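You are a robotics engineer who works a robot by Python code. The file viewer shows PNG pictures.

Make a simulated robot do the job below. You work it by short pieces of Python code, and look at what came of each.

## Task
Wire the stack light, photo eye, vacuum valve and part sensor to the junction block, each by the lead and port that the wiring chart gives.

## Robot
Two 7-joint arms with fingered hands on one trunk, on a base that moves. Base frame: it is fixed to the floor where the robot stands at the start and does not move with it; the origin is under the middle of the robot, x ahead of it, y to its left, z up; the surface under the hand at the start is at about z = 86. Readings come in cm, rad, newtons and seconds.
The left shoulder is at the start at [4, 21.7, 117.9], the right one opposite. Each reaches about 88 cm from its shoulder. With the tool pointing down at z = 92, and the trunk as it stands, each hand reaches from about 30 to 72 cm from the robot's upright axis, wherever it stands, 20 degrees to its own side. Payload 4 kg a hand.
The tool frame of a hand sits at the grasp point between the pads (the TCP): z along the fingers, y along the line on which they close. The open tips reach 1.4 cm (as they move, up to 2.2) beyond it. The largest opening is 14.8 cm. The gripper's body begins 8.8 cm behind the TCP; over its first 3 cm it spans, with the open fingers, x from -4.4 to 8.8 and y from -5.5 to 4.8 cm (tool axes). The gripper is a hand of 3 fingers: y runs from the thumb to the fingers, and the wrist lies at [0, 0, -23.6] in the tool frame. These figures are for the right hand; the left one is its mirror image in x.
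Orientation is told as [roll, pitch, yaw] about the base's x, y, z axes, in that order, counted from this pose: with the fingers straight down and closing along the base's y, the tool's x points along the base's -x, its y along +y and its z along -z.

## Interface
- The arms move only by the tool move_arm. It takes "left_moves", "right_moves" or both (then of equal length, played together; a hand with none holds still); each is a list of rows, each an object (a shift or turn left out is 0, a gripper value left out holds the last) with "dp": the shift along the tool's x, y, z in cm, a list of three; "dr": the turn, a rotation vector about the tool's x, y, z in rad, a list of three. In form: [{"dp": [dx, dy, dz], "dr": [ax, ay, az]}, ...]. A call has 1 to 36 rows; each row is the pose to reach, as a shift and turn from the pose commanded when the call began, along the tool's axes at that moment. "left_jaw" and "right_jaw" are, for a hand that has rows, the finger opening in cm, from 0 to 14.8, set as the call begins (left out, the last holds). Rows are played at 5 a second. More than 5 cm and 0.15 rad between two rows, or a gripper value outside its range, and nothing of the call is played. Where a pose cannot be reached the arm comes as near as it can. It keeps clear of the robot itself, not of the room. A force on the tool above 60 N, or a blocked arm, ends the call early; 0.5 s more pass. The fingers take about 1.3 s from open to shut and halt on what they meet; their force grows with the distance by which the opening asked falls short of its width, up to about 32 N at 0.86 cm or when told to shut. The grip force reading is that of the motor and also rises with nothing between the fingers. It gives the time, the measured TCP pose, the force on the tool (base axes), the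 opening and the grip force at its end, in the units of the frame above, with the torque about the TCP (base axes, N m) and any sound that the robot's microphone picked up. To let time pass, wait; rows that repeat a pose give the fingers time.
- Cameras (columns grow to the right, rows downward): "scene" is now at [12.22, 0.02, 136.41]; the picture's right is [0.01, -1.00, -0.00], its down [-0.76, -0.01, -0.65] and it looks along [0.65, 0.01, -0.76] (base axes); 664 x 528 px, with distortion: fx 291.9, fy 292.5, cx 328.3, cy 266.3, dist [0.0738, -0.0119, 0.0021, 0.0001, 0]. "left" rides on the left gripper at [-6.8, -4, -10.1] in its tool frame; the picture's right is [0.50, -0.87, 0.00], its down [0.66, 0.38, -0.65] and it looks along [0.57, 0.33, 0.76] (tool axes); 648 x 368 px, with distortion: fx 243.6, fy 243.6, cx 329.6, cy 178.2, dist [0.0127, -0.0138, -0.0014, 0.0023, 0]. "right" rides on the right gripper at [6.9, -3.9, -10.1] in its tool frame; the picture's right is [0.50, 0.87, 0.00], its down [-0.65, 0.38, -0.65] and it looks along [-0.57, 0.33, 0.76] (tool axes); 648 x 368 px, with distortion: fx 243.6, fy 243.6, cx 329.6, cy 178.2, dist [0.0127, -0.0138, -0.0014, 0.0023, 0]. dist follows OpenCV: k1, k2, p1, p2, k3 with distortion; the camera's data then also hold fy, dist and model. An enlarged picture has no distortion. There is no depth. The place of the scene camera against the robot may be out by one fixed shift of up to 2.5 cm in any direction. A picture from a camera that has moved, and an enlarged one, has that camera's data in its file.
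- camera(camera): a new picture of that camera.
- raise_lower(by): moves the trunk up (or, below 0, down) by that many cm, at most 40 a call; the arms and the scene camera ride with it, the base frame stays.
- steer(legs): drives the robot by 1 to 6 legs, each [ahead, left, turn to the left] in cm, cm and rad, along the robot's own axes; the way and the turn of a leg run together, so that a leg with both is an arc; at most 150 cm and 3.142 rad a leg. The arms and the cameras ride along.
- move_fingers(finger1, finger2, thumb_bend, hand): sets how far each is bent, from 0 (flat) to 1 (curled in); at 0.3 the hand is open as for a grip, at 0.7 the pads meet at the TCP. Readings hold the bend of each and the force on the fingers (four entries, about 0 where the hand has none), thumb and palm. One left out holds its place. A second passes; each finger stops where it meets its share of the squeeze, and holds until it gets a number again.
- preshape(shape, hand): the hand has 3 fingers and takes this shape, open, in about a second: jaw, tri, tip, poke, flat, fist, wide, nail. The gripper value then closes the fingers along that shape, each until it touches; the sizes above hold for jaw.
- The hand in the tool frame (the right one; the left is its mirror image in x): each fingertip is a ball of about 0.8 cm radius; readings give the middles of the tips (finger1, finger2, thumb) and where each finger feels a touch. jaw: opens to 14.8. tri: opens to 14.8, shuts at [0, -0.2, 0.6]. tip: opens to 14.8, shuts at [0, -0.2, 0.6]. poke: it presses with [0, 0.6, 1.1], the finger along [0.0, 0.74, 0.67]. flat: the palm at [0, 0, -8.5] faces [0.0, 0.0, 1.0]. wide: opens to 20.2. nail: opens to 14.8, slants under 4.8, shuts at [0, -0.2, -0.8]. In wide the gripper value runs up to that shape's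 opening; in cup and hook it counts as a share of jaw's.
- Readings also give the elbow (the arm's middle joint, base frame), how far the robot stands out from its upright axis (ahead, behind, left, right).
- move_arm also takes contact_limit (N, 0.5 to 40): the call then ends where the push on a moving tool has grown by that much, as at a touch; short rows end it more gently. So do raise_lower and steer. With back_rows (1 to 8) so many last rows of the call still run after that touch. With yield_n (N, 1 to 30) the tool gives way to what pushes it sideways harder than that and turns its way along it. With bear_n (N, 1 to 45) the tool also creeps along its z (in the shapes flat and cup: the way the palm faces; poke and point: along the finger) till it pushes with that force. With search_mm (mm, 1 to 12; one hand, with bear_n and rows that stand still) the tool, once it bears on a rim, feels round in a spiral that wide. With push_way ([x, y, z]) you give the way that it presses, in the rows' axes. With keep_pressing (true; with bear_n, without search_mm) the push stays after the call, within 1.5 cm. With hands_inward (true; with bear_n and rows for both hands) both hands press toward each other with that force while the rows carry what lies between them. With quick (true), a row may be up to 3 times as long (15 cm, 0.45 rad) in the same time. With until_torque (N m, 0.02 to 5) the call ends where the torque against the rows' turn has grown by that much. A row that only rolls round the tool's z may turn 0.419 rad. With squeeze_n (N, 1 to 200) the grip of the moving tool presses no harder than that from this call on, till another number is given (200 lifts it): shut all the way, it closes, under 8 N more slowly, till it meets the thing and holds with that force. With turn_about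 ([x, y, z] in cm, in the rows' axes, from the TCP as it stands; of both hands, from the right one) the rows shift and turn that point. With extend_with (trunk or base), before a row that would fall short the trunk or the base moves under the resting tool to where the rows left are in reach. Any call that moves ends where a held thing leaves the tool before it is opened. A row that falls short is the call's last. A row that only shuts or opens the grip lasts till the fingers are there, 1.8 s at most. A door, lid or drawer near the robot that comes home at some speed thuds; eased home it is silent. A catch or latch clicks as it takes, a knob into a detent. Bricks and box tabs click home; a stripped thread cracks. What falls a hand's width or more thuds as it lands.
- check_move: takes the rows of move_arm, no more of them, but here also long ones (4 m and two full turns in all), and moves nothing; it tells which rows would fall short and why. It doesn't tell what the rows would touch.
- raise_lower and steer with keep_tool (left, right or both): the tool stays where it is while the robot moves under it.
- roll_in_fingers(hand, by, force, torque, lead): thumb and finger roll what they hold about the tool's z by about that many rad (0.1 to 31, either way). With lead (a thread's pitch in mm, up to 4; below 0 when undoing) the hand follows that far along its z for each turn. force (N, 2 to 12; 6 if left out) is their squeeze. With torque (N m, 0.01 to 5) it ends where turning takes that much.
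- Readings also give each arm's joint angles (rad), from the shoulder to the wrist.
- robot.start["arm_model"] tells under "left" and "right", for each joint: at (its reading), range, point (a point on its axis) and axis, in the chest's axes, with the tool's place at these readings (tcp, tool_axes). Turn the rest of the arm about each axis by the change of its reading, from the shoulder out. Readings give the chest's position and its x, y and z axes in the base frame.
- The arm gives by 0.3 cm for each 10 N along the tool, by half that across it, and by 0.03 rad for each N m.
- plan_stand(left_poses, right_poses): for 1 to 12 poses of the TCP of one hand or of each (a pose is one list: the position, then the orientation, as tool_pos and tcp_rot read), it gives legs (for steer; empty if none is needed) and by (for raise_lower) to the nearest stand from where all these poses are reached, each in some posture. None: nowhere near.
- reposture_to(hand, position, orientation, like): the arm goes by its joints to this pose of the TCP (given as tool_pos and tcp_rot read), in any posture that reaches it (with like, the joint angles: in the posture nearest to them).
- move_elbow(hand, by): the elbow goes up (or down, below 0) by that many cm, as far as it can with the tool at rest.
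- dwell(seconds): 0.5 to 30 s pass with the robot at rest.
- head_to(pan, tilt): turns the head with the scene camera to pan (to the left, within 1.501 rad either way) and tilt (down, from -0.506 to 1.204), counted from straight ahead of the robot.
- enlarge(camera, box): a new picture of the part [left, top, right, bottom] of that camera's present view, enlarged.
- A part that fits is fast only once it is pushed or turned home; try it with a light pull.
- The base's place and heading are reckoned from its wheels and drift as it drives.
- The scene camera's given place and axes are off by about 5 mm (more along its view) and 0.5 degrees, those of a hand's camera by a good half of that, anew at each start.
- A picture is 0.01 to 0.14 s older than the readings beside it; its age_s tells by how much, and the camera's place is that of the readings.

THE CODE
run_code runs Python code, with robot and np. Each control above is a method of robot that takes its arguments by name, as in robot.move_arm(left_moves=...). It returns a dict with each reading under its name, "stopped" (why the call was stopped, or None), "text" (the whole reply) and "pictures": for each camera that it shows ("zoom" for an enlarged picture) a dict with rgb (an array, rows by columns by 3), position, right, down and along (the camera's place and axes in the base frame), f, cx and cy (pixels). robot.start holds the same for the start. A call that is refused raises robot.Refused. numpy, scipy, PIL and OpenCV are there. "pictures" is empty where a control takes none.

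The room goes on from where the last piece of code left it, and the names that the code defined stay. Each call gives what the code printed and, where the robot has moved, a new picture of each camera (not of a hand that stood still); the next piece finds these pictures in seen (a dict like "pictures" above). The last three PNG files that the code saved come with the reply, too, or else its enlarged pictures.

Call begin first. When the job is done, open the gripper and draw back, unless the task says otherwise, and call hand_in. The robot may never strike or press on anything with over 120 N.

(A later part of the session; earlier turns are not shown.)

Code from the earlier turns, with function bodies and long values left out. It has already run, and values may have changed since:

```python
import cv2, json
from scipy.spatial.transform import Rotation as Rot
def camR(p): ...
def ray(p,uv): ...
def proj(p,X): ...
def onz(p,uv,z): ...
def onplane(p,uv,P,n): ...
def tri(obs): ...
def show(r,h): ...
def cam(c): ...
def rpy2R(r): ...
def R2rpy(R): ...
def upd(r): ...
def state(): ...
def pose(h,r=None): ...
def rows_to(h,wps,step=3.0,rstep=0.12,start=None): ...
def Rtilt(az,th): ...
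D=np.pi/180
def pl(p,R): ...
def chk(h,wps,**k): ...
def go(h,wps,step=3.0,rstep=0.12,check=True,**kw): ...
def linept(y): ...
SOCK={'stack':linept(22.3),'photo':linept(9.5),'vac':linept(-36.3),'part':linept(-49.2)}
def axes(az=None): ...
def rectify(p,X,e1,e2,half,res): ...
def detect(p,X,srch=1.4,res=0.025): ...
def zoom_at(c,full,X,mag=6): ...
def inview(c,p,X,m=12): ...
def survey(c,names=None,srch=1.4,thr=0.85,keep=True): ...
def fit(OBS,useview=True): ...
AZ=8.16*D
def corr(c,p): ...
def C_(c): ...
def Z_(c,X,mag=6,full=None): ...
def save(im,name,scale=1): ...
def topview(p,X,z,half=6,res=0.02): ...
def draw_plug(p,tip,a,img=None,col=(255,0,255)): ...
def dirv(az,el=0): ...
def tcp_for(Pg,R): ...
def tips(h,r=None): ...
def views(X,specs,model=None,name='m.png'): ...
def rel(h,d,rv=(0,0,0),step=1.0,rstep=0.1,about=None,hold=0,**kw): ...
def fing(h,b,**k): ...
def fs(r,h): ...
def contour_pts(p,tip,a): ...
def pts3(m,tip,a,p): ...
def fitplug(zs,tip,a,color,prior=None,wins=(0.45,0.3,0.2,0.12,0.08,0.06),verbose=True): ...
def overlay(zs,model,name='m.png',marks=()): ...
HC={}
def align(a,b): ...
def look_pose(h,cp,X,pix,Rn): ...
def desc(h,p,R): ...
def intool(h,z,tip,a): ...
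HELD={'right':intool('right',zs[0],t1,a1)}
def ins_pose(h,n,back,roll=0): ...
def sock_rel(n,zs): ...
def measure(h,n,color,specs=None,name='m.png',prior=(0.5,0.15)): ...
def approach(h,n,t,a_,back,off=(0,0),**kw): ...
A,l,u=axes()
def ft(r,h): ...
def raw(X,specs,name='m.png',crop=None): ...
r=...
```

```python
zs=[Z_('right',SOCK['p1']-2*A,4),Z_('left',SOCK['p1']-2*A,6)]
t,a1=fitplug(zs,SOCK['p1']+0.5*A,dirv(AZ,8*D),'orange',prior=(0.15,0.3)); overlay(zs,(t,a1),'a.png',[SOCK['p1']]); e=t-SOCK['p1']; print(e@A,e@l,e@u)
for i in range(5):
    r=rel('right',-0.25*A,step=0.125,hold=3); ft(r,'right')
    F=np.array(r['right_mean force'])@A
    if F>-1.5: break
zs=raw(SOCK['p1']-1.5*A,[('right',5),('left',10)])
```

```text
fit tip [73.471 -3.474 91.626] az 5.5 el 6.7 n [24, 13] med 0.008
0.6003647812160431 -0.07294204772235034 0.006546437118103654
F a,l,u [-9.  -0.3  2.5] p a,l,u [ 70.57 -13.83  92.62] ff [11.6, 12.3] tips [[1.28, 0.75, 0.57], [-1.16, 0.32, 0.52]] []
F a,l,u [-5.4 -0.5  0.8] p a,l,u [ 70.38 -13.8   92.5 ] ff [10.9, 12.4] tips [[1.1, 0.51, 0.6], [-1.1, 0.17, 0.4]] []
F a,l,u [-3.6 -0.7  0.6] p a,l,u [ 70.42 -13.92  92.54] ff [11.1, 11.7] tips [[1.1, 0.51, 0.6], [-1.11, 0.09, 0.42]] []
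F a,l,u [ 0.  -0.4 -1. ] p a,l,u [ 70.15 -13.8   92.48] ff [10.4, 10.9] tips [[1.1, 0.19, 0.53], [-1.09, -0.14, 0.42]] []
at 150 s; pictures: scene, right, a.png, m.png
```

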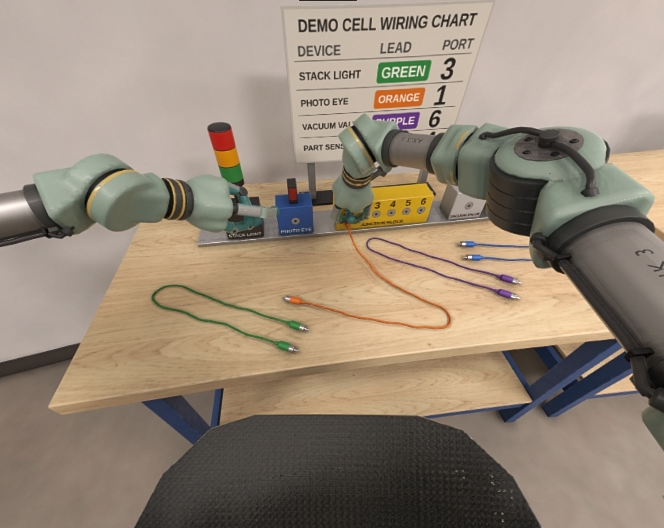

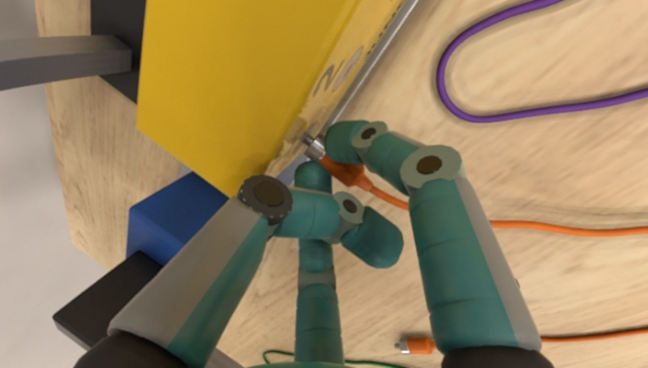

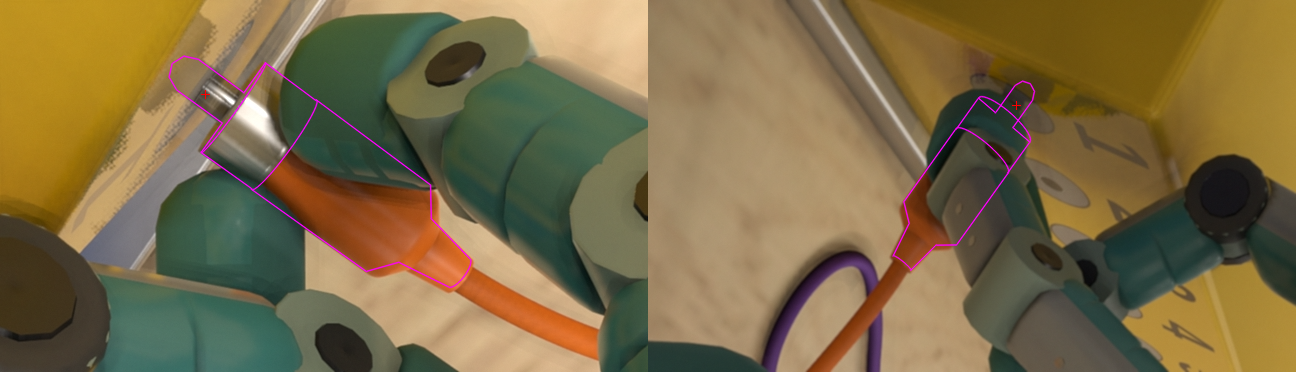

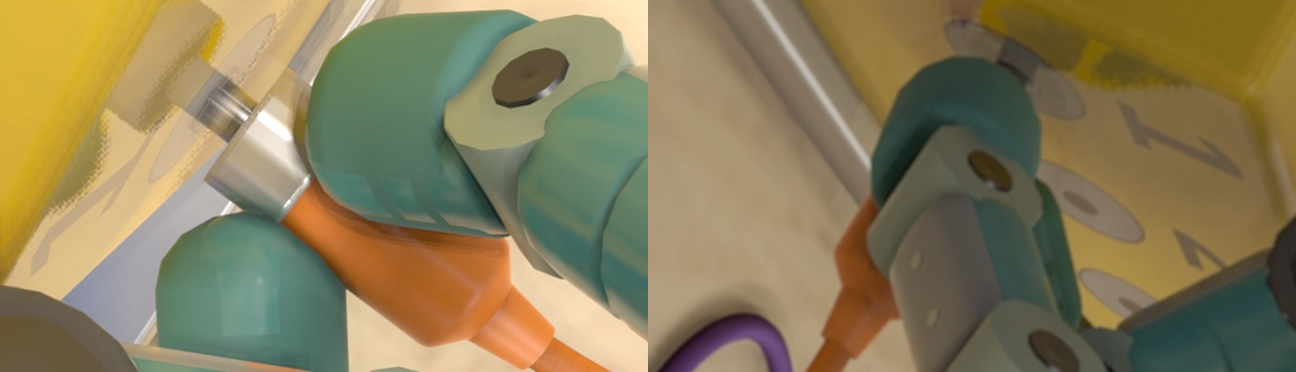

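```python
r=rel('right',0.35*A+0.05*u,step=0.12,hold=3); ft(r,'right')
r=fing('right',0.75); ft(r,'right')
r=fing('right',0.72); ft(r,'right')
r=rel('right',0.2*A,step=0.1,hold=3); ft(r,'right')
r=fing('right',0.68); ft(r,'right')
r=fing('right',0.62); ft(r,'right')
r=rel('right',-1.8*A,step=0.3,hold=2); ft(r,'right')
zs=[Z_('right',SOCK['p1']-2*A,4),Z_('left',SOCK['p1']-2*A,6)]
t,a1=fitplug(zs,SOCK['p1']+0.6*A,dirv(AZ,6*D),'orange',prior=(0.15,0.3)); overlay(zs,(t,a1),'a.png',[SOCK['p1']]); e=t-SOCK['p1']; print(e@A,e@l,e@u)
print((tips('right')-SOCK['p1'])@np.array([A,l,u]).T)
```

```text
F a,l,u [-3.4 -0.3 -1.5] p a,l,u [ 70.24 -13.8   92.52] ff [11.2, 11.7] tips [[1.12, 0.27, 0.43], [-1.13, -0.03, 0.41]] []
F a,l,u [-2.8 -0.6 -0.5] p a,l,u [ 70.19 -13.83  92.63] ff [10.5, 10.8] tips [[1.12, 0.27, 0.43], [-1.15, -0.03, 0.49]] []
F a,l,u [-0.8  0.1  2.1] p a,l,u [ 70.37 -13.65  92.82] ff [13.0, 14.6] tips [[1.08, 0.54, 0.75], [-0.91, 0.43, 0.71]] []
F a,l,u [-2.   1.4  3.6] p a,l,u [ 70.45 -13.71  93.02] ff [13.4, 15.4] tips [[1.26, 0.73, 0.83], [-0.88, 0.49, 0.66]] []
F a,l,u [-1.9 -1.1  2.5] p a,l,u [ 70.43 -13.95  92.79] ff [8.1, 6.2] tips [[0.97, 0.53, 0.76], [-1.13, -0.03, 0.75]] []
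F a,l,u [-0.9 -0.6  0.9] p a,l,u [ 70.54 -13.82  92.66] ff [0.1, 0.0] tips [[1.94, 1.12, 0.65], [-1.98, 1.12, 0.64]] []
F a,l,u [-0.1  0.2 -0.1] p a,l,u [ 68.65 -13.77  92.65] ff [0.1, 0.0] tips [[1.94, 1.12, 0.65], [-1.98, 1.12, 0.64]] []
fit tip [73.412 -3.294 91.434] az 6.8 el 4.9 n [49, 33] med 0.011
0.5677521880173638 0.1142214693089082 -0.18569442728731644
[[-3.751 -1.932  0.012]
 [-3.844  1.987  0.041]
 [-6.969 -0.063  3.708]]
at 158 s; pictures: scene, right, a.png
```

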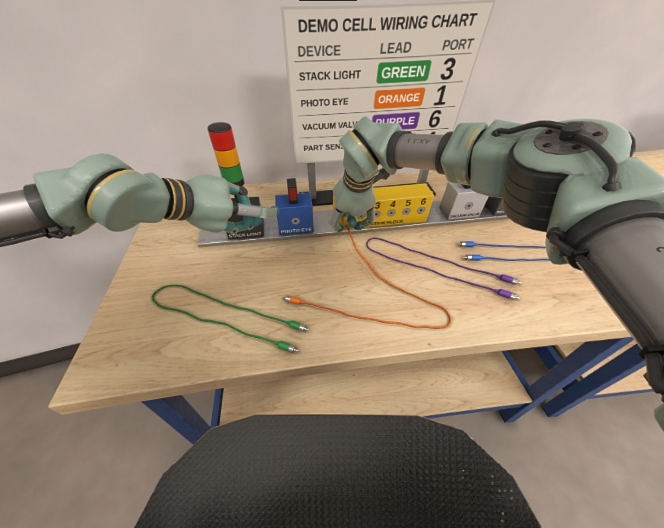

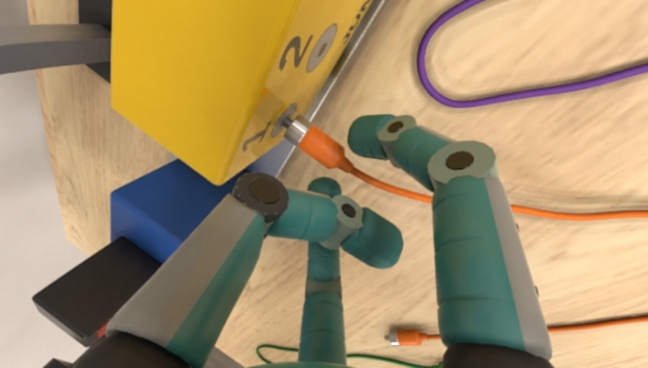

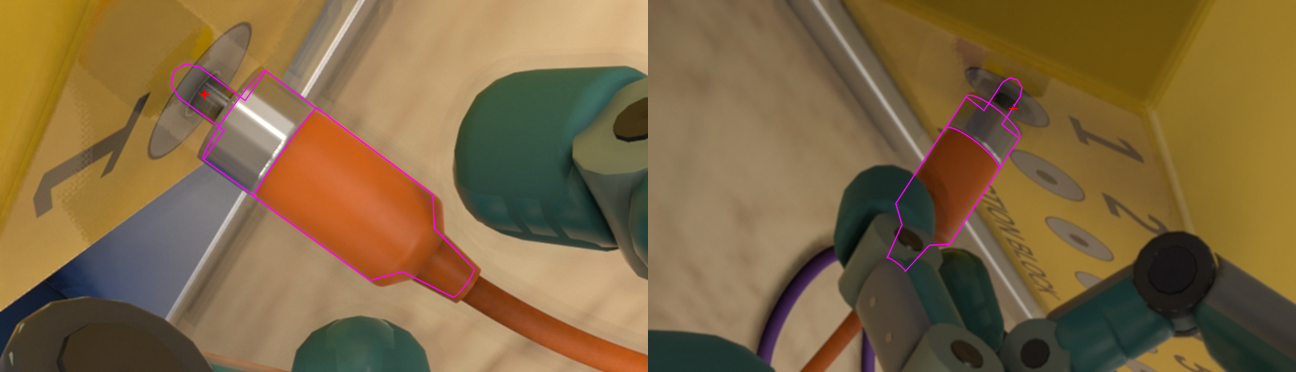

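```python
r=rel('right',-1.0*A-0.5*u,step=0.3,hold=2); ft(r,'right')
r=fing('right',0.68); ft(r,'right')
r=fing('right',0.73); ft(r,'right'); fs(r,'right')
print((tips('right')-SOCK['p1'])@np.array([A,l,u]).T)
zs=raw(SOCK['p1']-2.5*A,[('right',4),('left',8)])
```

```text
F a,l,u [-0.5  0.1  0.3] p a,l,u [ 67.68 -13.88  92.17] ff [0.0, 0.1] tips [[1.94, 1.12, 0.65], [-1.98, 1.12, 0.64]] []
F a,l,u [-0.6 -0.   0.4] p a,l,u [ 67.7  -13.92  92.14] ff [1.4, 1.5] tips [[0.96, 0.54, 0.64], [-1.03, 0.61, 0.73]] []
F a,l,u [-3.3 -0.2  0.4] p a,l,u [ 67.65 -13.96  91.9 ] ff [6.1, 5.4] tips [[0.74, 0.36, 0.5], [-0.86, 0.25, 0.49]] []
bend [0.7, 0.69, 1.0] ff [6.1, 5.4, 0.0, 0.1, 0.1, 0.0] gf 6.1 tips [[0.74, 0.36, 0.5], [-0.86, 0.25, 0.49]] touch [[0.29, 0.27, 0.61], [-0.44, 0.28, 0.7], None] F [-3.28, -0.71, 0.36]
[[-4.123 -0.91  -0.319]
 [-4.058  0.692 -0.262]
 [-8.029 -0.25   2.793]]
at 163 s; pictures: scene, right, m.png
```

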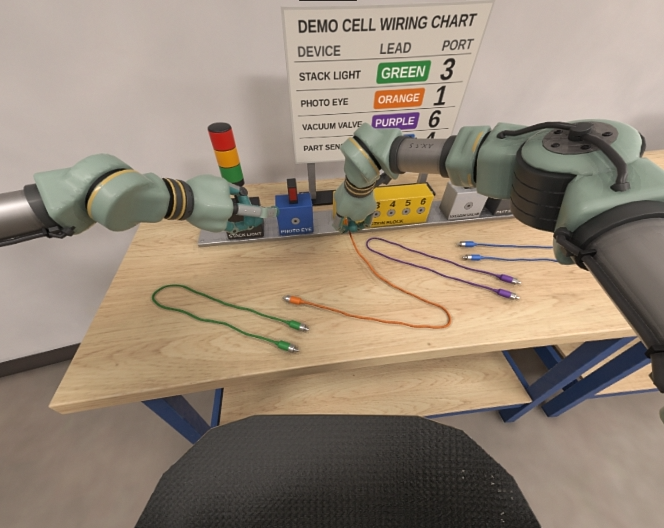

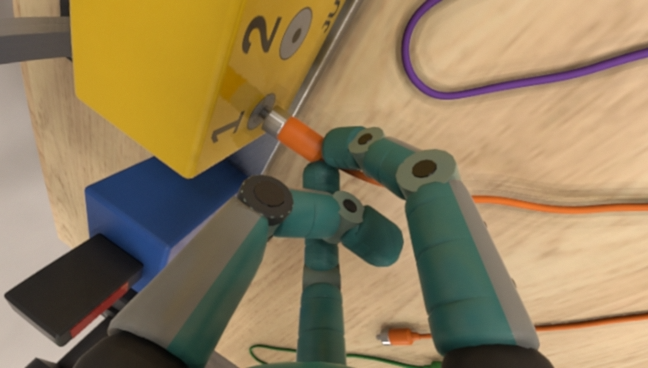

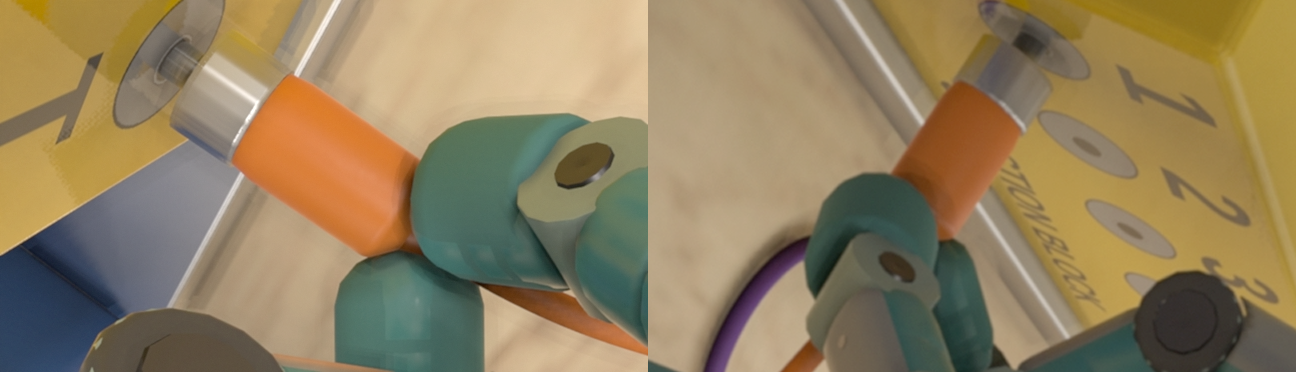

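```python
def tipsrel(h,n): return ((tips(h)[:2]-SOCK[n])@np.array(axes()).T).mean(0)
r=fing('right',0.76); ft(r,'right'); print(tipsrel('right','p1'))
r=rel('right',0.25*u+0.05*l,step=0.12,hold=3); ft(r,'right'); print(tipsrel('right','p1'))
for i in range(7):
    r=rel('right',0.2*A+0.03*u,step=0.1,hold=3); ft(r,'right'); print('   ',tipsrel('right','p1'))
    F=np.array(r['right_mean force'])@A
    if r['stopped'] or F<-18: break
zs=raw(SOCK['p1']-2*A,[('right',4),('left',8)])
```

```text
F a,l,u [-4.6 -0.3  0.2] p a,l,u [ 67.65 -13.96  91.87] ff [8.3, 7.7] tips [[0.68, 0.1, 0.36], [-0.92, 0.2, 0.42]] []
[-3.984 -0.049 -0.167]
F a,l,u [-3.2  0.2 -0.5] p a,l,u [ 67.56 -13.87  92.24] ff [7.9, 8.0] tips [[0.68, 0.1, 0.36], [-0.77, 0.09, 0.35]] []
[-4.041 -0.027  0.255]
F a,l,u [-5.4 -0.7 -0.3] p a,l,u [ 67.79 -13.68  92.06] ff [9.3, 8.7] tips [[0.79, 0.28, 0.34], [-0.87, 0.22, 0.34]] []
    [-3.953  0.152  0.034]
F a,l,u [-8.2 -0.4 -0.1] p a,l,u [ 67.81 -13.66  92.26] ff [9.8, 9.5] tips [[0.76, 0.46, 0.42], [-0.8, 0.3, 0.39]] []
    [-4.04   0.15   0.128]
F a,l,u [-10.   -0.5   0.1] p a,l,u [ 68.   -13.68  92.31] ff [10.1, 9.8] tips [[0.81, 0.53, 0.35], [-0.89, 0.38, 0.44]] []
    [-3.925  0.15   0.161]
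F a,l,u [-11.7  -0.6  -0.2] p a,l,u [ 68.08 -13.68  92.35] ff [10.9, 10.6] tips [[0.78, 0.68, 0.5], [-0.8, 0.63, 0.41]] []
    [-4.011  0.115  0.076]
F a,l,u [-13.9  -0.2   0.4] p a,l,u [ 68.21 -13.74  92.38] ff [11.5, 11.3] tips [[0.76, 0.83, 0.48], [-0.8, 0.63, 0.41]] []
    [-3.952  0.064  0.089]
F a,l,u [-14.8  -0.6   0.1] p a,l,u [ 68.39 -13.63  92.45] ff [12.1, 11.7] tips [[0.8, 0.95, 0.52], [-0.8, 0.71, 0.47]] []
    [-3.853  0.148  0.078]
F a,l,u [-16.7  -0.2  -0.3] p a,l,u [ 68.45 -13.66  92.45] ff [12.4, 12.5] tips [[0.73, 1.06, 0.45], [-0.78, 0.84, 0.5]] []
    [-3.91   0.142  0.058]
at 176 s; pictures: scene, right, m.png
```

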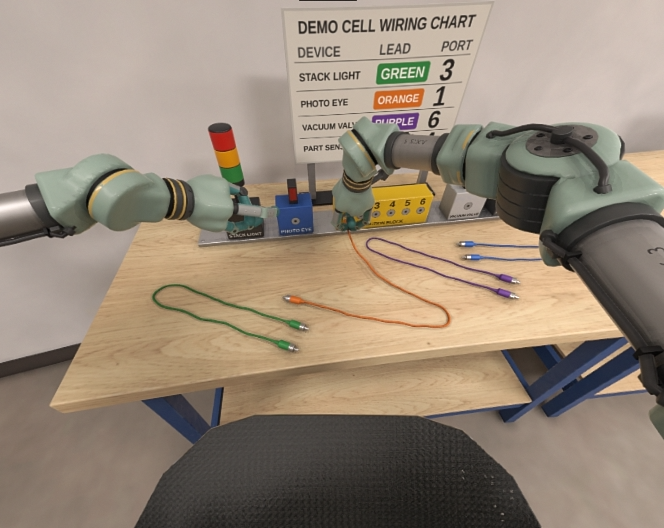

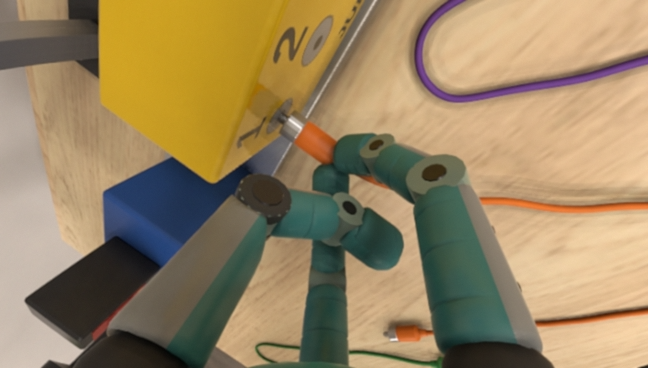

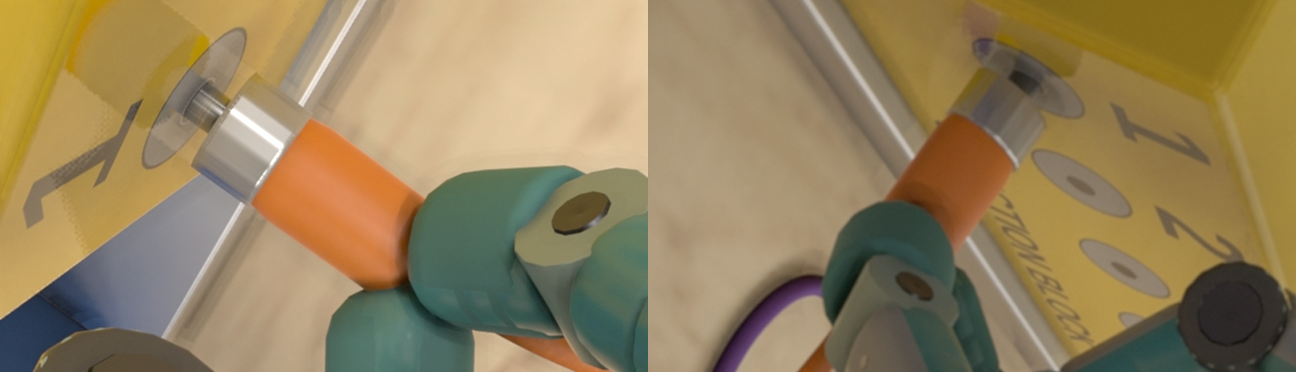

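```python
def reg(c,full=None,thr=0.9,near=None,verbose=False):
    "shift that brings the sockets seen in this camera onto the model"
    full=full or C_(c); M=np.eye(3)*0.05; b=np.zeros(3); used=[]
    ns=sorted(SOCK,key=lambda n:np.linalg.norm(SOCK[n]-(full['position'] if near is None else near)))
    for n in ns:
        X=SOCK[n]
        if n in BUSY or not inview(c,full,X,8): continue
        v=X-full['position']; v/=np.linalg.norm(v)
        if v@axes()[0]<0.12: continue
        z=Z_(c,X,6,full); Y,sc,im=detect(z,X,0.7)
        if sc<thr: continue
        P=np.eye(3)-np.outer(v,v); M+=P; b+=P@(X-Y); used.append(n)
        if len(used)>=2: break
    d=np.linalg.solve(M,b)
    if verbose: print(c,used,d)
    return d
BUSY={'p1'}
def seated(n,color,specs,depth=0.7,name='a.png'):
    A,l,u=axes(); zs=[]
    for c,m in specs:
        full=C_(c); d=reg(c,full,near=SOCK[n],verbose=True); z=Z_(c,SOCK[n]-1.8*A,m,full); z['position']=z['position']+d; zs.append(z)
    t,a_=fitplug(zs,SOCK[n]+depth*A,A,color,prior=(0.2,0.1)); overlay(zs,(t,a_),name,[SOCK[n]]); e=t-SOCK[n]
    print('depth %.2f left %.2f up %.2f yaw %.1f el %.1f'%(e@A,e@l,e@u,(np.arctan2(a_[1],a_[0])-AZ)/D,np.arcsin(a_[2])/D)); return t,a_
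seated('p1','orange',[('right',4),('left',6)])
ft(state(),'right')
```

```text
right ['p2'] [ 0.006 -0.041 -0.009]
left ['p2', 'p3'] [0.017 0.002 0.024]
fit tip [73.366 -3.364 91.669] az 5.7 el 6.1 n [37, 35] med 0.011
depth 0.51 left 0.05 up 0.05 yaw -2.4 el 6.1
F a,l,u [-16.9  -0.    0.2] p a,l,u [ 68.45 -13.66  92.45] ff [12.6, 12.6] tips [[0.73, 1.06, 0.45], [-0.78, 0.84, 0.5]] []
at 177 s; pictures: scene, a.png
```

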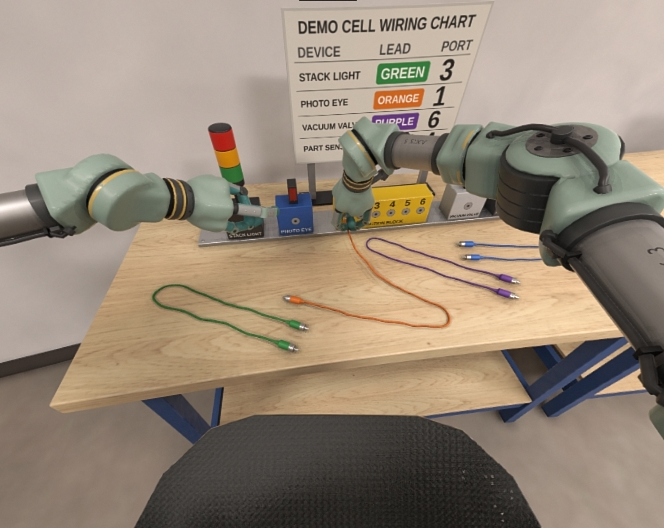

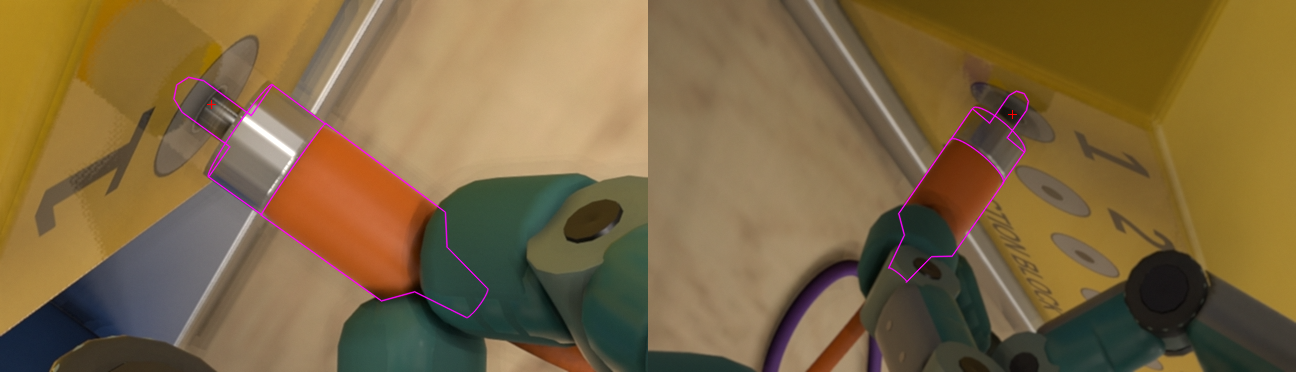

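```python
for i in range(4):
    r=rel('right',-0.3*A+0.04*u-0.03*l,step=0.15,hold=3); ft(r,'right'); print('   ',tipsrel('right','p1'))
seated('p1','orange',[('right',4),('left',6)],0.55)
```

```text
F a,l,u [-12.8   0.1  -0.3] p a,l,u [ 68.44 -13.8   92.43] ff [10.2, 10.6] tips [[0.68, 0.93, 0.52], [-0.78, 0.84, 0.5]] []
    [-3.842  0.03   0.023]
F a,l,u [-9.5 -0.1 -1.2] p a,l,u [ 68.15 -13.72  92.37] ff [9.4, 10.1] tips [[0.81, 0.7, 0.47], [-0.83, 0.64, 0.47]] []
    [-3.944  0.074  0.075]
F a,l,u [-6.7  0.1 -1.4] p a,l,u [ 67.98 -13.74  92.4 ] ff [9.0, 10.1] tips [[0.8, 0.59, 0.4], [-0.83, 0.41, 0.39]] []
    [-3.985  0.067  0.235]
F a,l,u [-4.2  0.2 -1.1] p a,l,u [ 67.79 -13.84  92.57] ff [7.9, 8.8] tips [[0.87, 0.39, 0.41], [-0.78, 0.27, 0.39]] []
    [-4.007 -0.094  0.459]
right ['p2'] [-0.015  0.106  0.026]
left ['p2', 'p3'] [-0.162 -0.093  0.077]
fit tip [73.389 -3.394 91.64 ] az 7.4 el 0.7 n [37, 37] med 0.013
depth 0.53 left 0.02 up 0.02 yaw -0.8 el 0.7
at 182 s; pictures: scene, right, a.png
```

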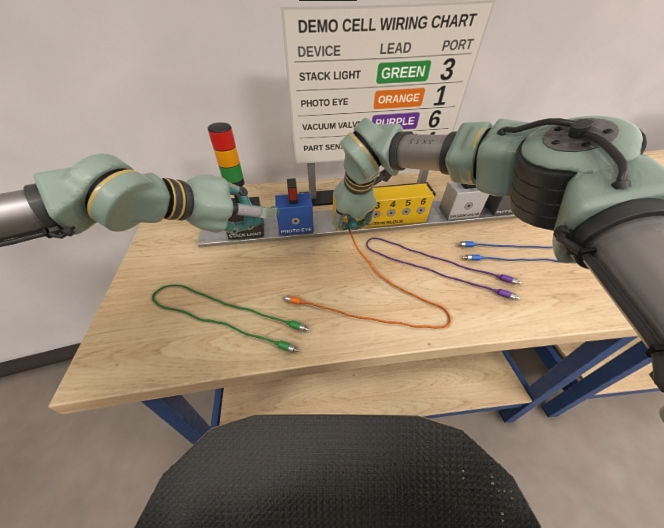

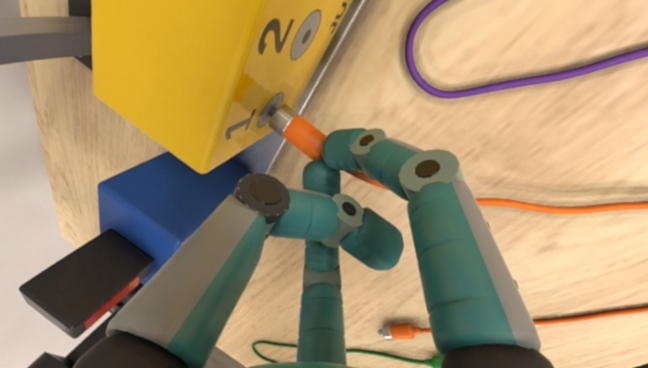

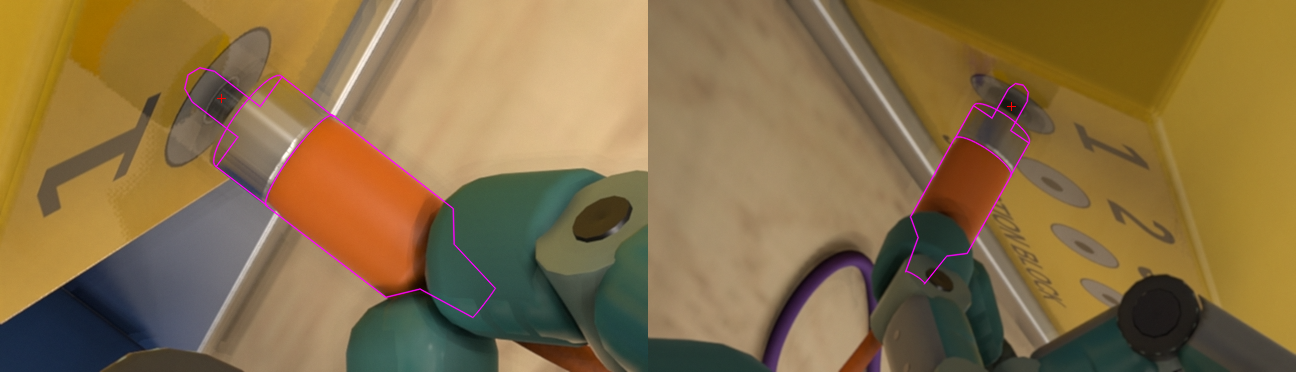

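```python
for i in range(4):
    r=rel('right',0.35*A+0.07*u-0.01*l,step=0.12,hold=3); ft(r,'right'); print('   ',tipsrel('right','p1'))
    t,a1=seated('p1','orange',[('right',4),('left',6)],0.6)
    F=np.array(r['right_mean force'])@A
    if r['stopped'] or F<-18: break
```

```text
F a,l,u [-8.9  0.1 -0.4] p a,l,u [ 67.96 -13.74  92.62] ff [10.2, 10.4] tips [[0.74, 0.49, 0.4], [-0.85, 0.44, 0.4]] []
    [-3.972  0.1    0.463]
right ['p2'] [-0.066  0.015 -0.015]
left ['p2', 'p3'] [-0.156 -0.092  0.069]
fit tip [73.394 -3.392 91.63 ] az 7.6 el 0.4 n [39, 37] med 0.012
depth 0.54 left 0.02 up 0.01 yaw -0.6 el 0.4
F a,l,u [-12.2   0.2  -0.3] p a,l,u [ 68.2  -13.67  92.74] ff [10.7, 11.8] tips [[0.89, 0.75, 0.52], [-0.75, 0.65, 0.4]] []
    [-3.928  0.047  0.445]
right ['p2'] [-0.05   0.013 -0.01 ]
left ['p2', 'p3'] [ 0.022 -0.02   0.078]
fit tip [73.411 -3.389 91.623] az 7.3 el 1.2 n [36, 35] med 0.011
depth 0.55 left 0.02 up 0.00 yaw -0.9 el 1.2
F a,l,u [-11.2   0.1  -0.2] p a,l,u [ 68.59 -13.91  92.8 ] ff [9.6, 10.0] tips [[0.89, 0.75, 0.52], [-0.75, 0.65, 0.4]] ['heard: snap']
    [-3.537 -0.187  0.505]
right ['p2'] [-0.042 -0.023 -0.016]
left ['p2', 'p3'] [ 0.019 -0.021  0.079]
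fit tip [73.785 -3.324 91.656] az 8.1 el 1.5 n [35, 33] med 0.012
depth 0.93 left 0.03 up 0.04 yaw -0.0 el 1.5
F a,l,u [-15.4  -0.7   0.6] p a,l,u [ 68.75 -13.89  92.78] ff [12.4, 12.1] tips [[0.79, 0.87, 0.51], [-0.8, 0.81, 0.54]] []
    [-3.486 -0.102  0.378]
right ['p2'] [-0.032  0.06   0.009]
left ['p2', 'p3'] [ 0.016 -0.021  0.076]
fit tip [73.801 -3.353 91.633] az 8.0 el 1.2 n [34, 32] med 0.015
depth 0.94 left -0.00 up 0.01 yaw -0.1 el 1.2
at 188 s; pictures: scene, right, a.png
```

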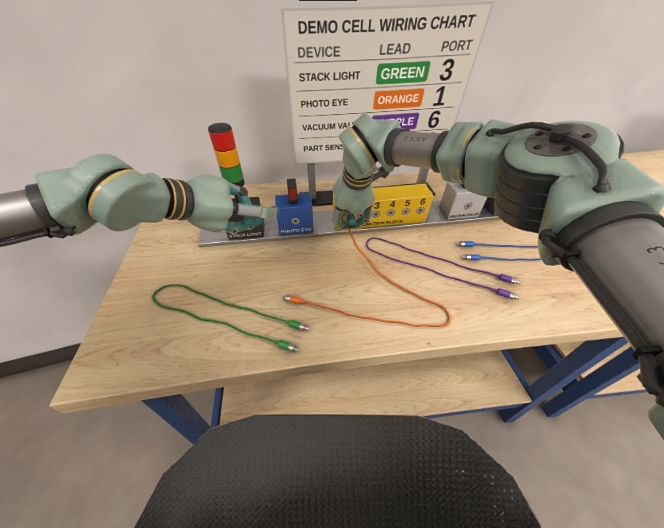

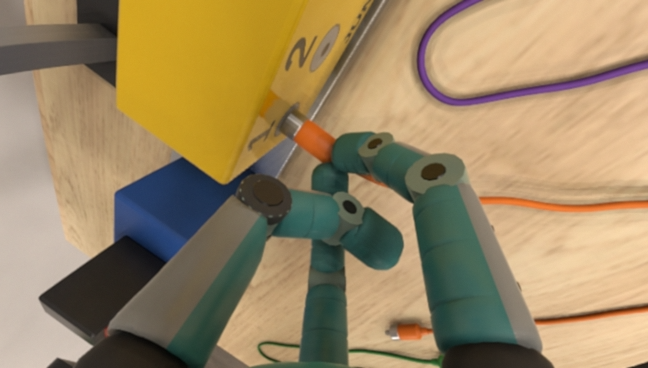

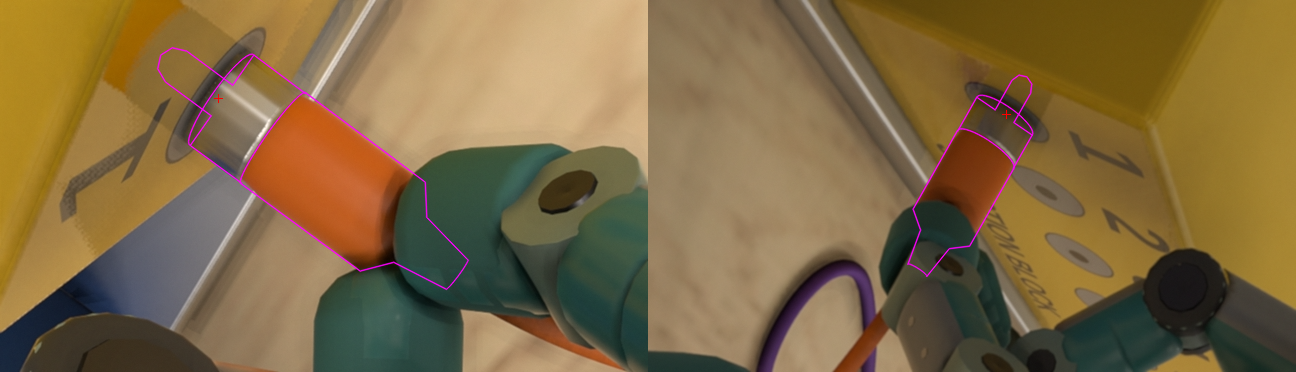

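```python
r=rel('right',-1.2*A-0.24*u,step=0.2,hold=3); ft(r,'right')
for i in range(4):
    r=rel('right',-0.2*A-0.04*u,step=0.1,hold=3); ft(r,'right')
    if np.array(r['right_mean force'])@A>1.5: break
seated('p1','orange',[('right',4),('left',6)],0.94)
r=fing('right',0.62); ft(r,'right')
r=rel('right',-1.0*A+1.5*u,step=0.5,hold=1); ft(r,'right')
seated('p1','orange',[('right',4),('left',6)],0.94)
```

```text
F a,l,u [-2.1 -0.1 -0.8] p a,l,u [ 68.18 -13.8   92.6 ] ff [7.6, 8.3] tips [[0.85, 0.3, 0.34], [-0.74, 0.26, 0.41]] []
F a,l,u [-0.6  0.5 -0.9] p a,l,u [ 68.09 -13.88  92.68] ff [7.5, 8.3] tips [[0.63, 0.09, 0.35], [-0.79, -0.02, 0.3]] []
F a,l,u [ 1.1  0.4 -0.6] p a,l,u [ 67.96 -14.    92.58] ff [7.6, 8.4] tips [[0.71, 0.0, 0.37], [-0.81, -0.06, 0.36]] []
F a,l,u [ 3.3  0.6 -1.4] p a,l,u [ 67.73 -13.92  92.53] ff [7.5, 8.4] tips [[0.67, -0.1, 0.29], [-0.86, -0.3, 0.36]] []
right ['p2'] [ 0.021 -0.093 -0.019]
left ['p2', 'p3'] [-0.069 -0.092  0.144]
fit tip [73.781 -3.318 91.618] az 8.9 el -1.6 n [35, 34] med 0.012
depth 0.93 left 0.04 up -0.00 yaw 0.8 el -1.6
F a,l,u [ 0.8  0.  -0.3] p a,l,u [ 67.48 -14.11  92.62] ff [0.0, 0.0] tips [[1.95, 1.12, 0.6], [-2.04, 1.17, 0.61]] []
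F a,l,u [-0.  -0.1  0.4] p a,l,u [ 66.52 -14.01  93.97] ff [0.1, 0.0] tips [[1.95, 1.12, 0.6], [-2.04, 1.17, 0.61]] []
right ['p2'] [-0.046 -0.056 -0.032]
left ['p2', 'p3'] [-0.069 -0.093  0.148]
fit tip [73.793 -3.339 91.612] az 8.8 el -1.1 n [45, 43] med 0.014
depth 0.94 left 0.02 up -0.01 yaw 0.6 el -1.1
at 197 s; pictures: scene, right, a.png
```

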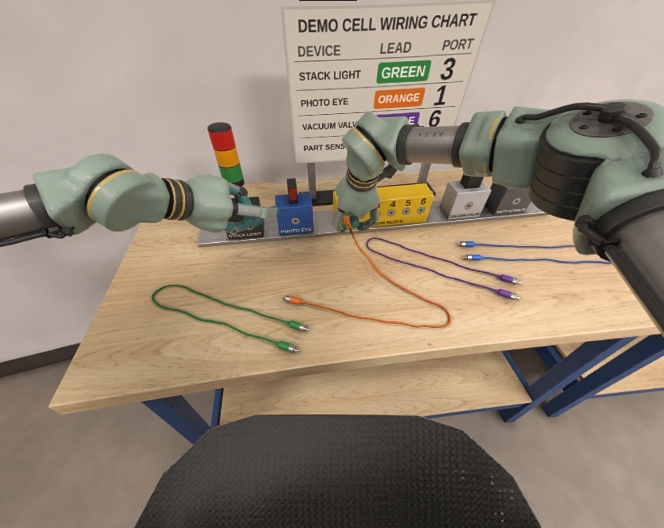

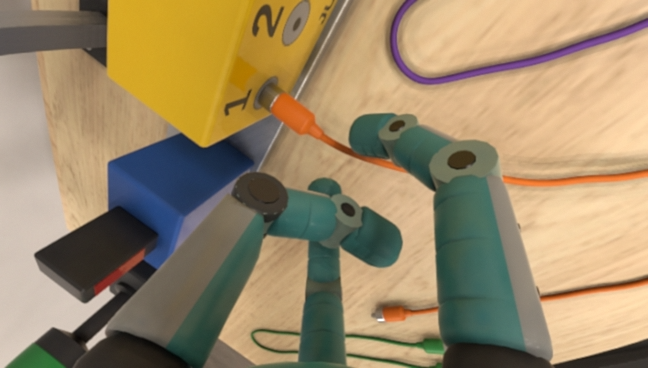

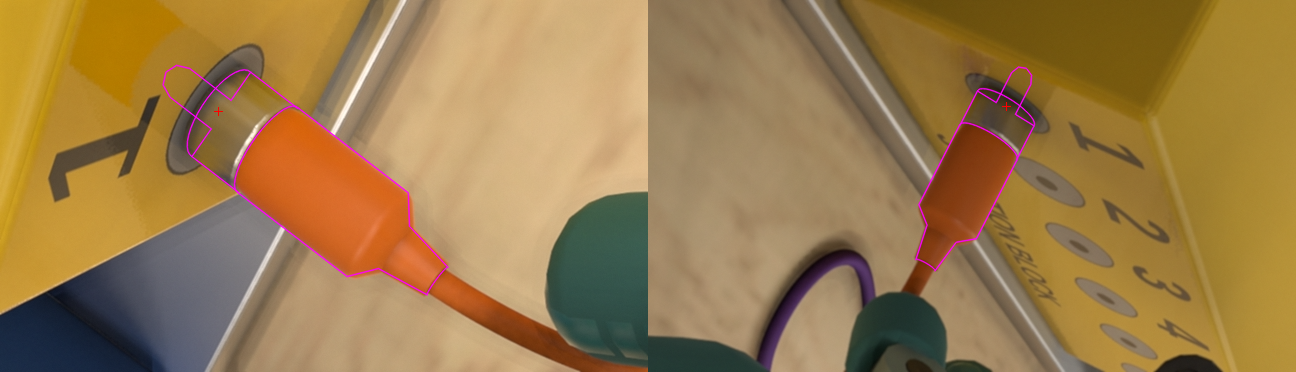

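```python
r=rel('right',-2*A+7*u,step=1.5)
lp=look_pose('left',np.array([54,38,107.]),SOCK['photo'],(330,70),Rtilt(0,30*D)); desc('left',*lp)
print(chk('left',[lp])); r=go('left',lp)
def hover(h,tip,az,th,dz,via=None,**k):
    Rg=Rtilt(az,th); Pg=np.array(tip)-3.1*dirv(az)
    return go(h,(via or [])+[(tcp_for(Pg+[0,0,dz],Rg),Rg)],**k)
def fit_lying(color,tip,az,specs,name='m.png',**k):
    zs=[Z_(c,tip-2.4*dirv(az),m) for c,m in specs]
    t,a_=fitplug(zs,np.array(tip,float),dirv(az),color,**k); overlay(zs,(t,a_),name); return t,np.arctan2(a_[1],a_[0])
tip=np.array([50.38,10.88,86.78]); az=np.arctan2(10.88-6.1,50.38-49.15); TH=32*D
r=hover('right',tip,az,TH,5); state()
tip,az=fit_lying('orange',tip,az,[('right',3),('scene',6)])
```

```text
left tcp [ 56.19   26.185 103.31 ] z [ 0.658 -0.567 -0.496] wrist [ 40.668  39.569 115.011] cam [ 54.  38. 107.]
every row is in reach
left fingertips at the last pose, as now bent (base frame): [[56.2, 27.3, 100.7], [55.0, 23.7, 103.3], [51.6, 27.7, 103.2]]
fit tip [50.567 10.814 87.019] az 73.0 el 3.1 n [9, 14] med 0.011
at 203 s; pictures: scene, right, left, m.png
```

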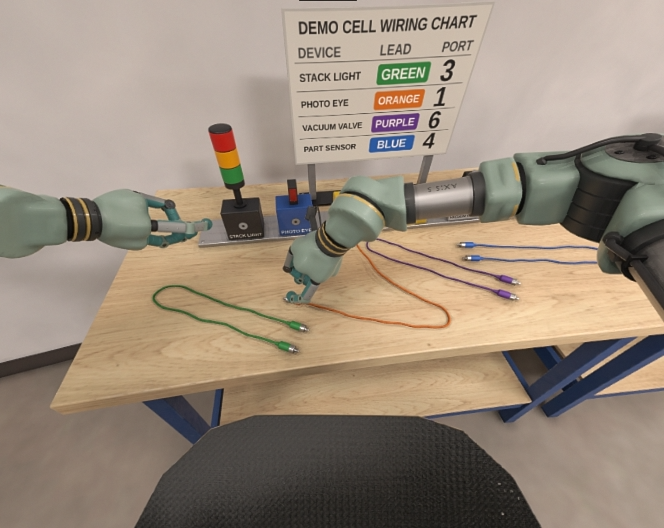

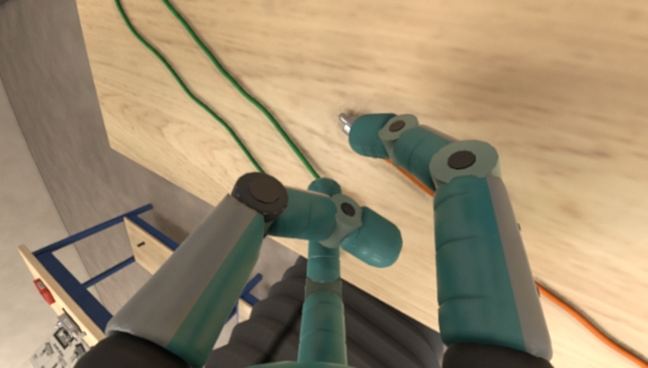

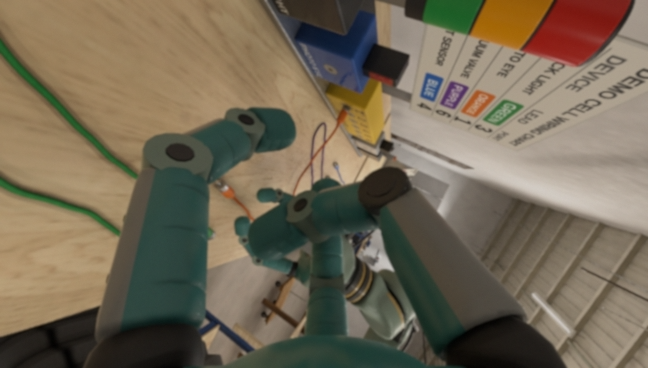

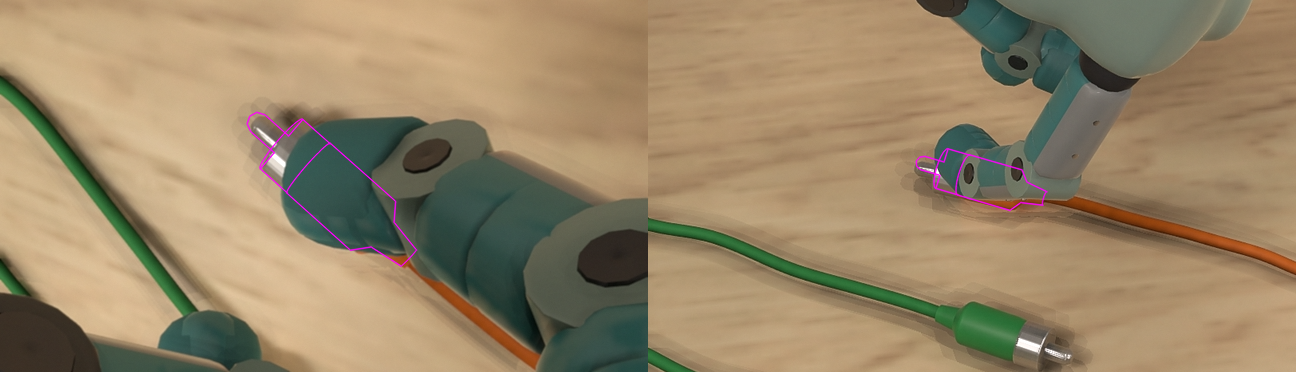

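```python
import inspect
_fit_old=fitplug
def fit_lying(color,tip,az,specs,name='m.png',zt=None,**k):
    tip=np.array(tip,float); tip[2]=ZT(tip) if zt is None else zt
    zs=[Z_(c,tip-2.4*dirv(az),m) for c,m in specs]
    t,a_=fitplug(zs,tip,dirv(az),color,prior=(np.array([0.7,0.7,0.02]),np.array([0.2,0.004])),**k); overlay(zs,(t,a_),name); return t,np.arctan2(a_[1],a_[0])
def ZT(X): return 86.78-0.003*(X[1]-8)
def campose(h):
    c=C_(h); R=camR(c)@HC[h][1].T; return c['position']-R@HC[h][0],R
def trim(h,tip,az,th,dz,**k):
    "relative move to the hover pose, reckoned from the hand camera's own place"
    p,R=campose(h); Rg=Rtilt(az,th); pt=tcp_for(np.array(tip)-3.1*dirv(az)+[0,0,dz],Rg)
    rv=Rot.from_matrix(Rg@R.T).as_rotvec(); print('trim',pt-p,rv)
    return rel(h,pt-p,rv,step=0.6,rstep=0.05,hold=1,**k)
tip=np.array([50.38,10.88,86.78]); az=75.5*D
r=trim('right',tip,az,TH,2.0); state()
tip,az=fit_lying('orange',tip,az,[('right',3),('scene',6)])
```

```text
trim [-0.008 -0.145 -2.848] [-0.001  0.003  0.004]
fit tip [50.378 10.776 86.834] az 75.0 el -0.1 n [37, 22] med 0.012
at 205 s; pictures: scene, right, m.png
```

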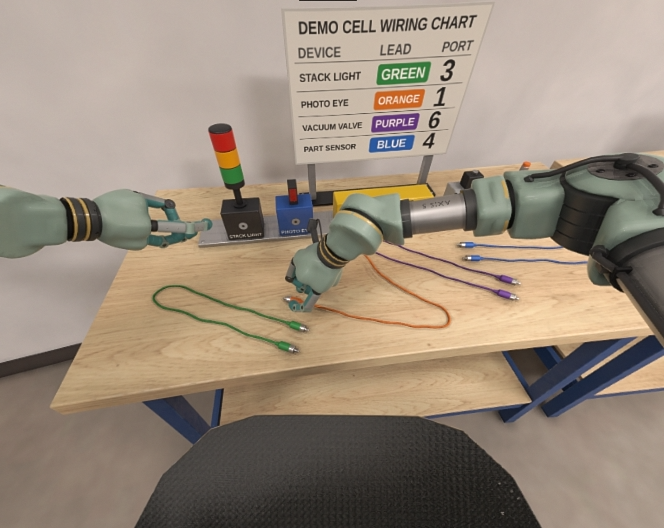

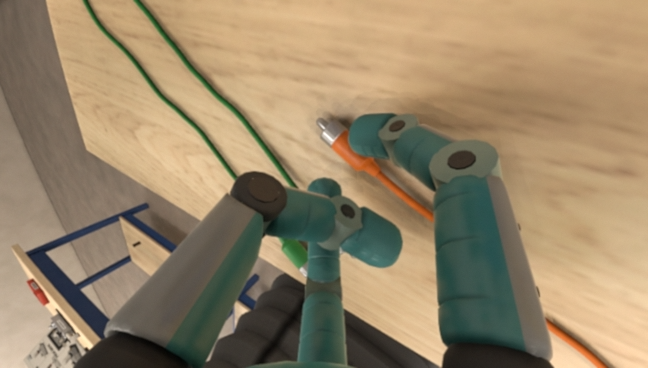

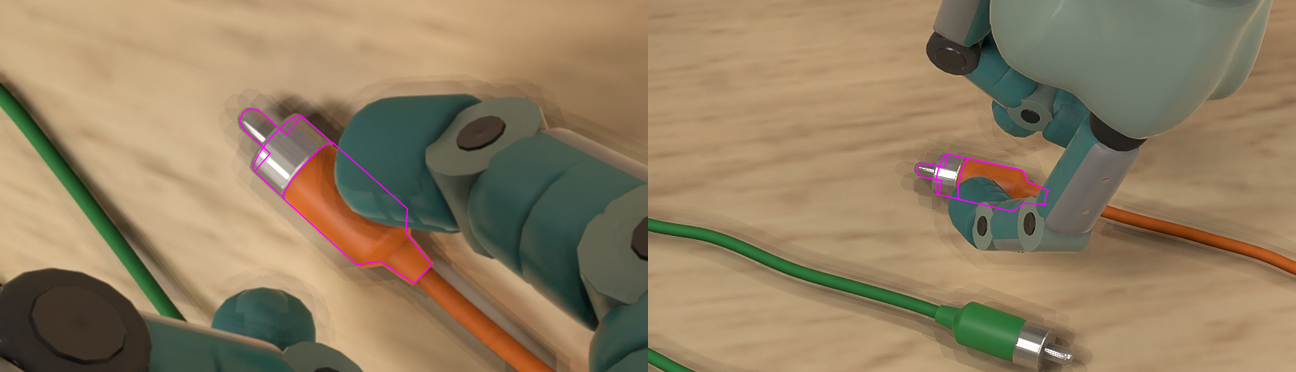

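```python
def grasp(h,tip,az,th):
    r=fing(h,0.622)
    r=trim(h,tip,az,th,0.9,contact_limit=3)
    if r['stopped']: ft(r,h); return False
    r=rel(h,[0,0,-1.1],step=0.08,contact_limit=2); fs(r,h); print(tips(h)[:2,2],ZT(tip))
    r=fing(h,0.64)
    r=rel(h,[0,0,-0.2],step=0.05,hold=2,contact_limit=2); fs(r,h); print(tips(h)[:2,2])
    for b in [0.70,0.73,0.76,0.79]:
        r=fing(h,b); fs(r,h)
    return min(r[h+'_finger forces'][:2])>7
def heldfit(h,color,th,specs,name='m.png'):
    p,R=campose(h); e=th-8*D; at=np.array([0,-np.cos(e),np.sin(e)]); tt=np.array([0,0.1,0.8])+3.1*at
    zs=[Z_(c,p+R@(tt-2.3*at),m) for c,m in specs]
    t,a_=fitplug(zs,p+R@tt,R@at,color,prior=(0.3,0.12)); overlay(zs,(t,a_),name); HELD[h]=intool(h,zs[0],t,a_); print(HELD[h]); return t,a_
if grasp('right',tip,az,TH):
    r=rel('right',[0,0,4],step=0.8); fs(state(),'right')
    heldfit('right','orange',TH,[('right',3.5),('scene',6)])
```

```text
trim [ 0.025 -0.09  -1.137] [ 0.     0.002 -0.01 ]
!! stopped in row 12 (right hand): the force on the tool changed by as much as was asked; the commanded pose now lies on the row's line, as far along as the tool got
bend [0.62, 0.62, 1.0] ff [0.8, 1.9, 0.1, 0.0, 0.0, 0.0] gf 1.5 tips [[1.86, 1.16, 0.62], [-1.94, 1.15, 0.64]] touch [[1.48, 1.54, 1.47], [-1.62, 1.46, 1.55], None] F None
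[87.035 87.016] 86.77167298185172
!! stopped in row 6 (right hand): the force on the tool changed by as much as was asked; the commanded pose now lies on the row's line, as far along as the tool got
bend [0.64, 0.64, 0.99] ff [1.0, 1.8, 0.0, 0.0, 0.1, 0.0] gf 1.6 tips [[1.75, 0.97, 0.62], [-1.73, 0.92, 0.59]] touch [[1.31, 1.3, 1.53], [-1.27, 1.3, 1.53], None] F [0.99, -1.0, 2.68]
[86.915 86.96 ]
bend [0.66, 0.65, 1.0] ff [6.2, 5.0, 0.0, 0.0, 0.0, 0.0] gf 5.1 tips [[1.1, 0.35, 0.96], [-1.46, 0.52, 0.92]] touch [[0.64, 0.41, 1.17], [-0.89, 0.49, 1.11], None] F [0.02, -1.05, 3.31]
bend [0.66, 0.67, 1.0] ff [5.9, 4.8, 0.0, 0.0, 0.0, 0.1] gf 5.3 tips [[1.36, 0.41, 0.97], [-1.25, 0.47, 0.7]] touch [[0.87, 0.54, 1.14], [-0.58, 0.54, 0.89], None] F [-0.13, 0.08, 1.92]
bend [0.66, 0.69, 1.0] ff [8.2, 7.8, 0.0, 0.0, 0.1, 0.0] gf 7.8 tips [[1.39, 0.35, 0.83], [-1.15, 0.04, 0.49]] touch [[0.81, 0.28, 0.79], [-0.55, 0.22, 0.67], None] F [-0.08, -0.05, -0.26]
bend [0.66, 0.71, 1.0] ff [10.9, 9.8, 0.0, 0.0, 0.1, 0.0] gf 9.9 tips [[1.4, 0.29, 0.76], [-0.94, -0.12, 0.29]] touch [[0.91, 0.14, 0.73], [-0.61, 0.09, 0.63], None] F [0.18, -0.09, -0.04]
bend [0.66, 0.71, 1.0] ff [10.8, 9.7, 0.0, 0.1, 0.0, 0.0] gf 9.9 tips [[1.4, 0.29, 0.76], [-0.94, -0.12, 0.29]] touch [[0.89, 0.15, 0.71], [-0.54, 0.09, 0.66], None] F [-0.02, -0.05, -0.24]
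fit tip [50.729 11.415 91.522] az 73.1 el 4.5 n [39, 37] med 0.008
(array([ 0.254, -2.677,  2.093]), array([ 0.038, -0.886,  0.461]))
at 220 s; pictures: scene, right, m.png
```

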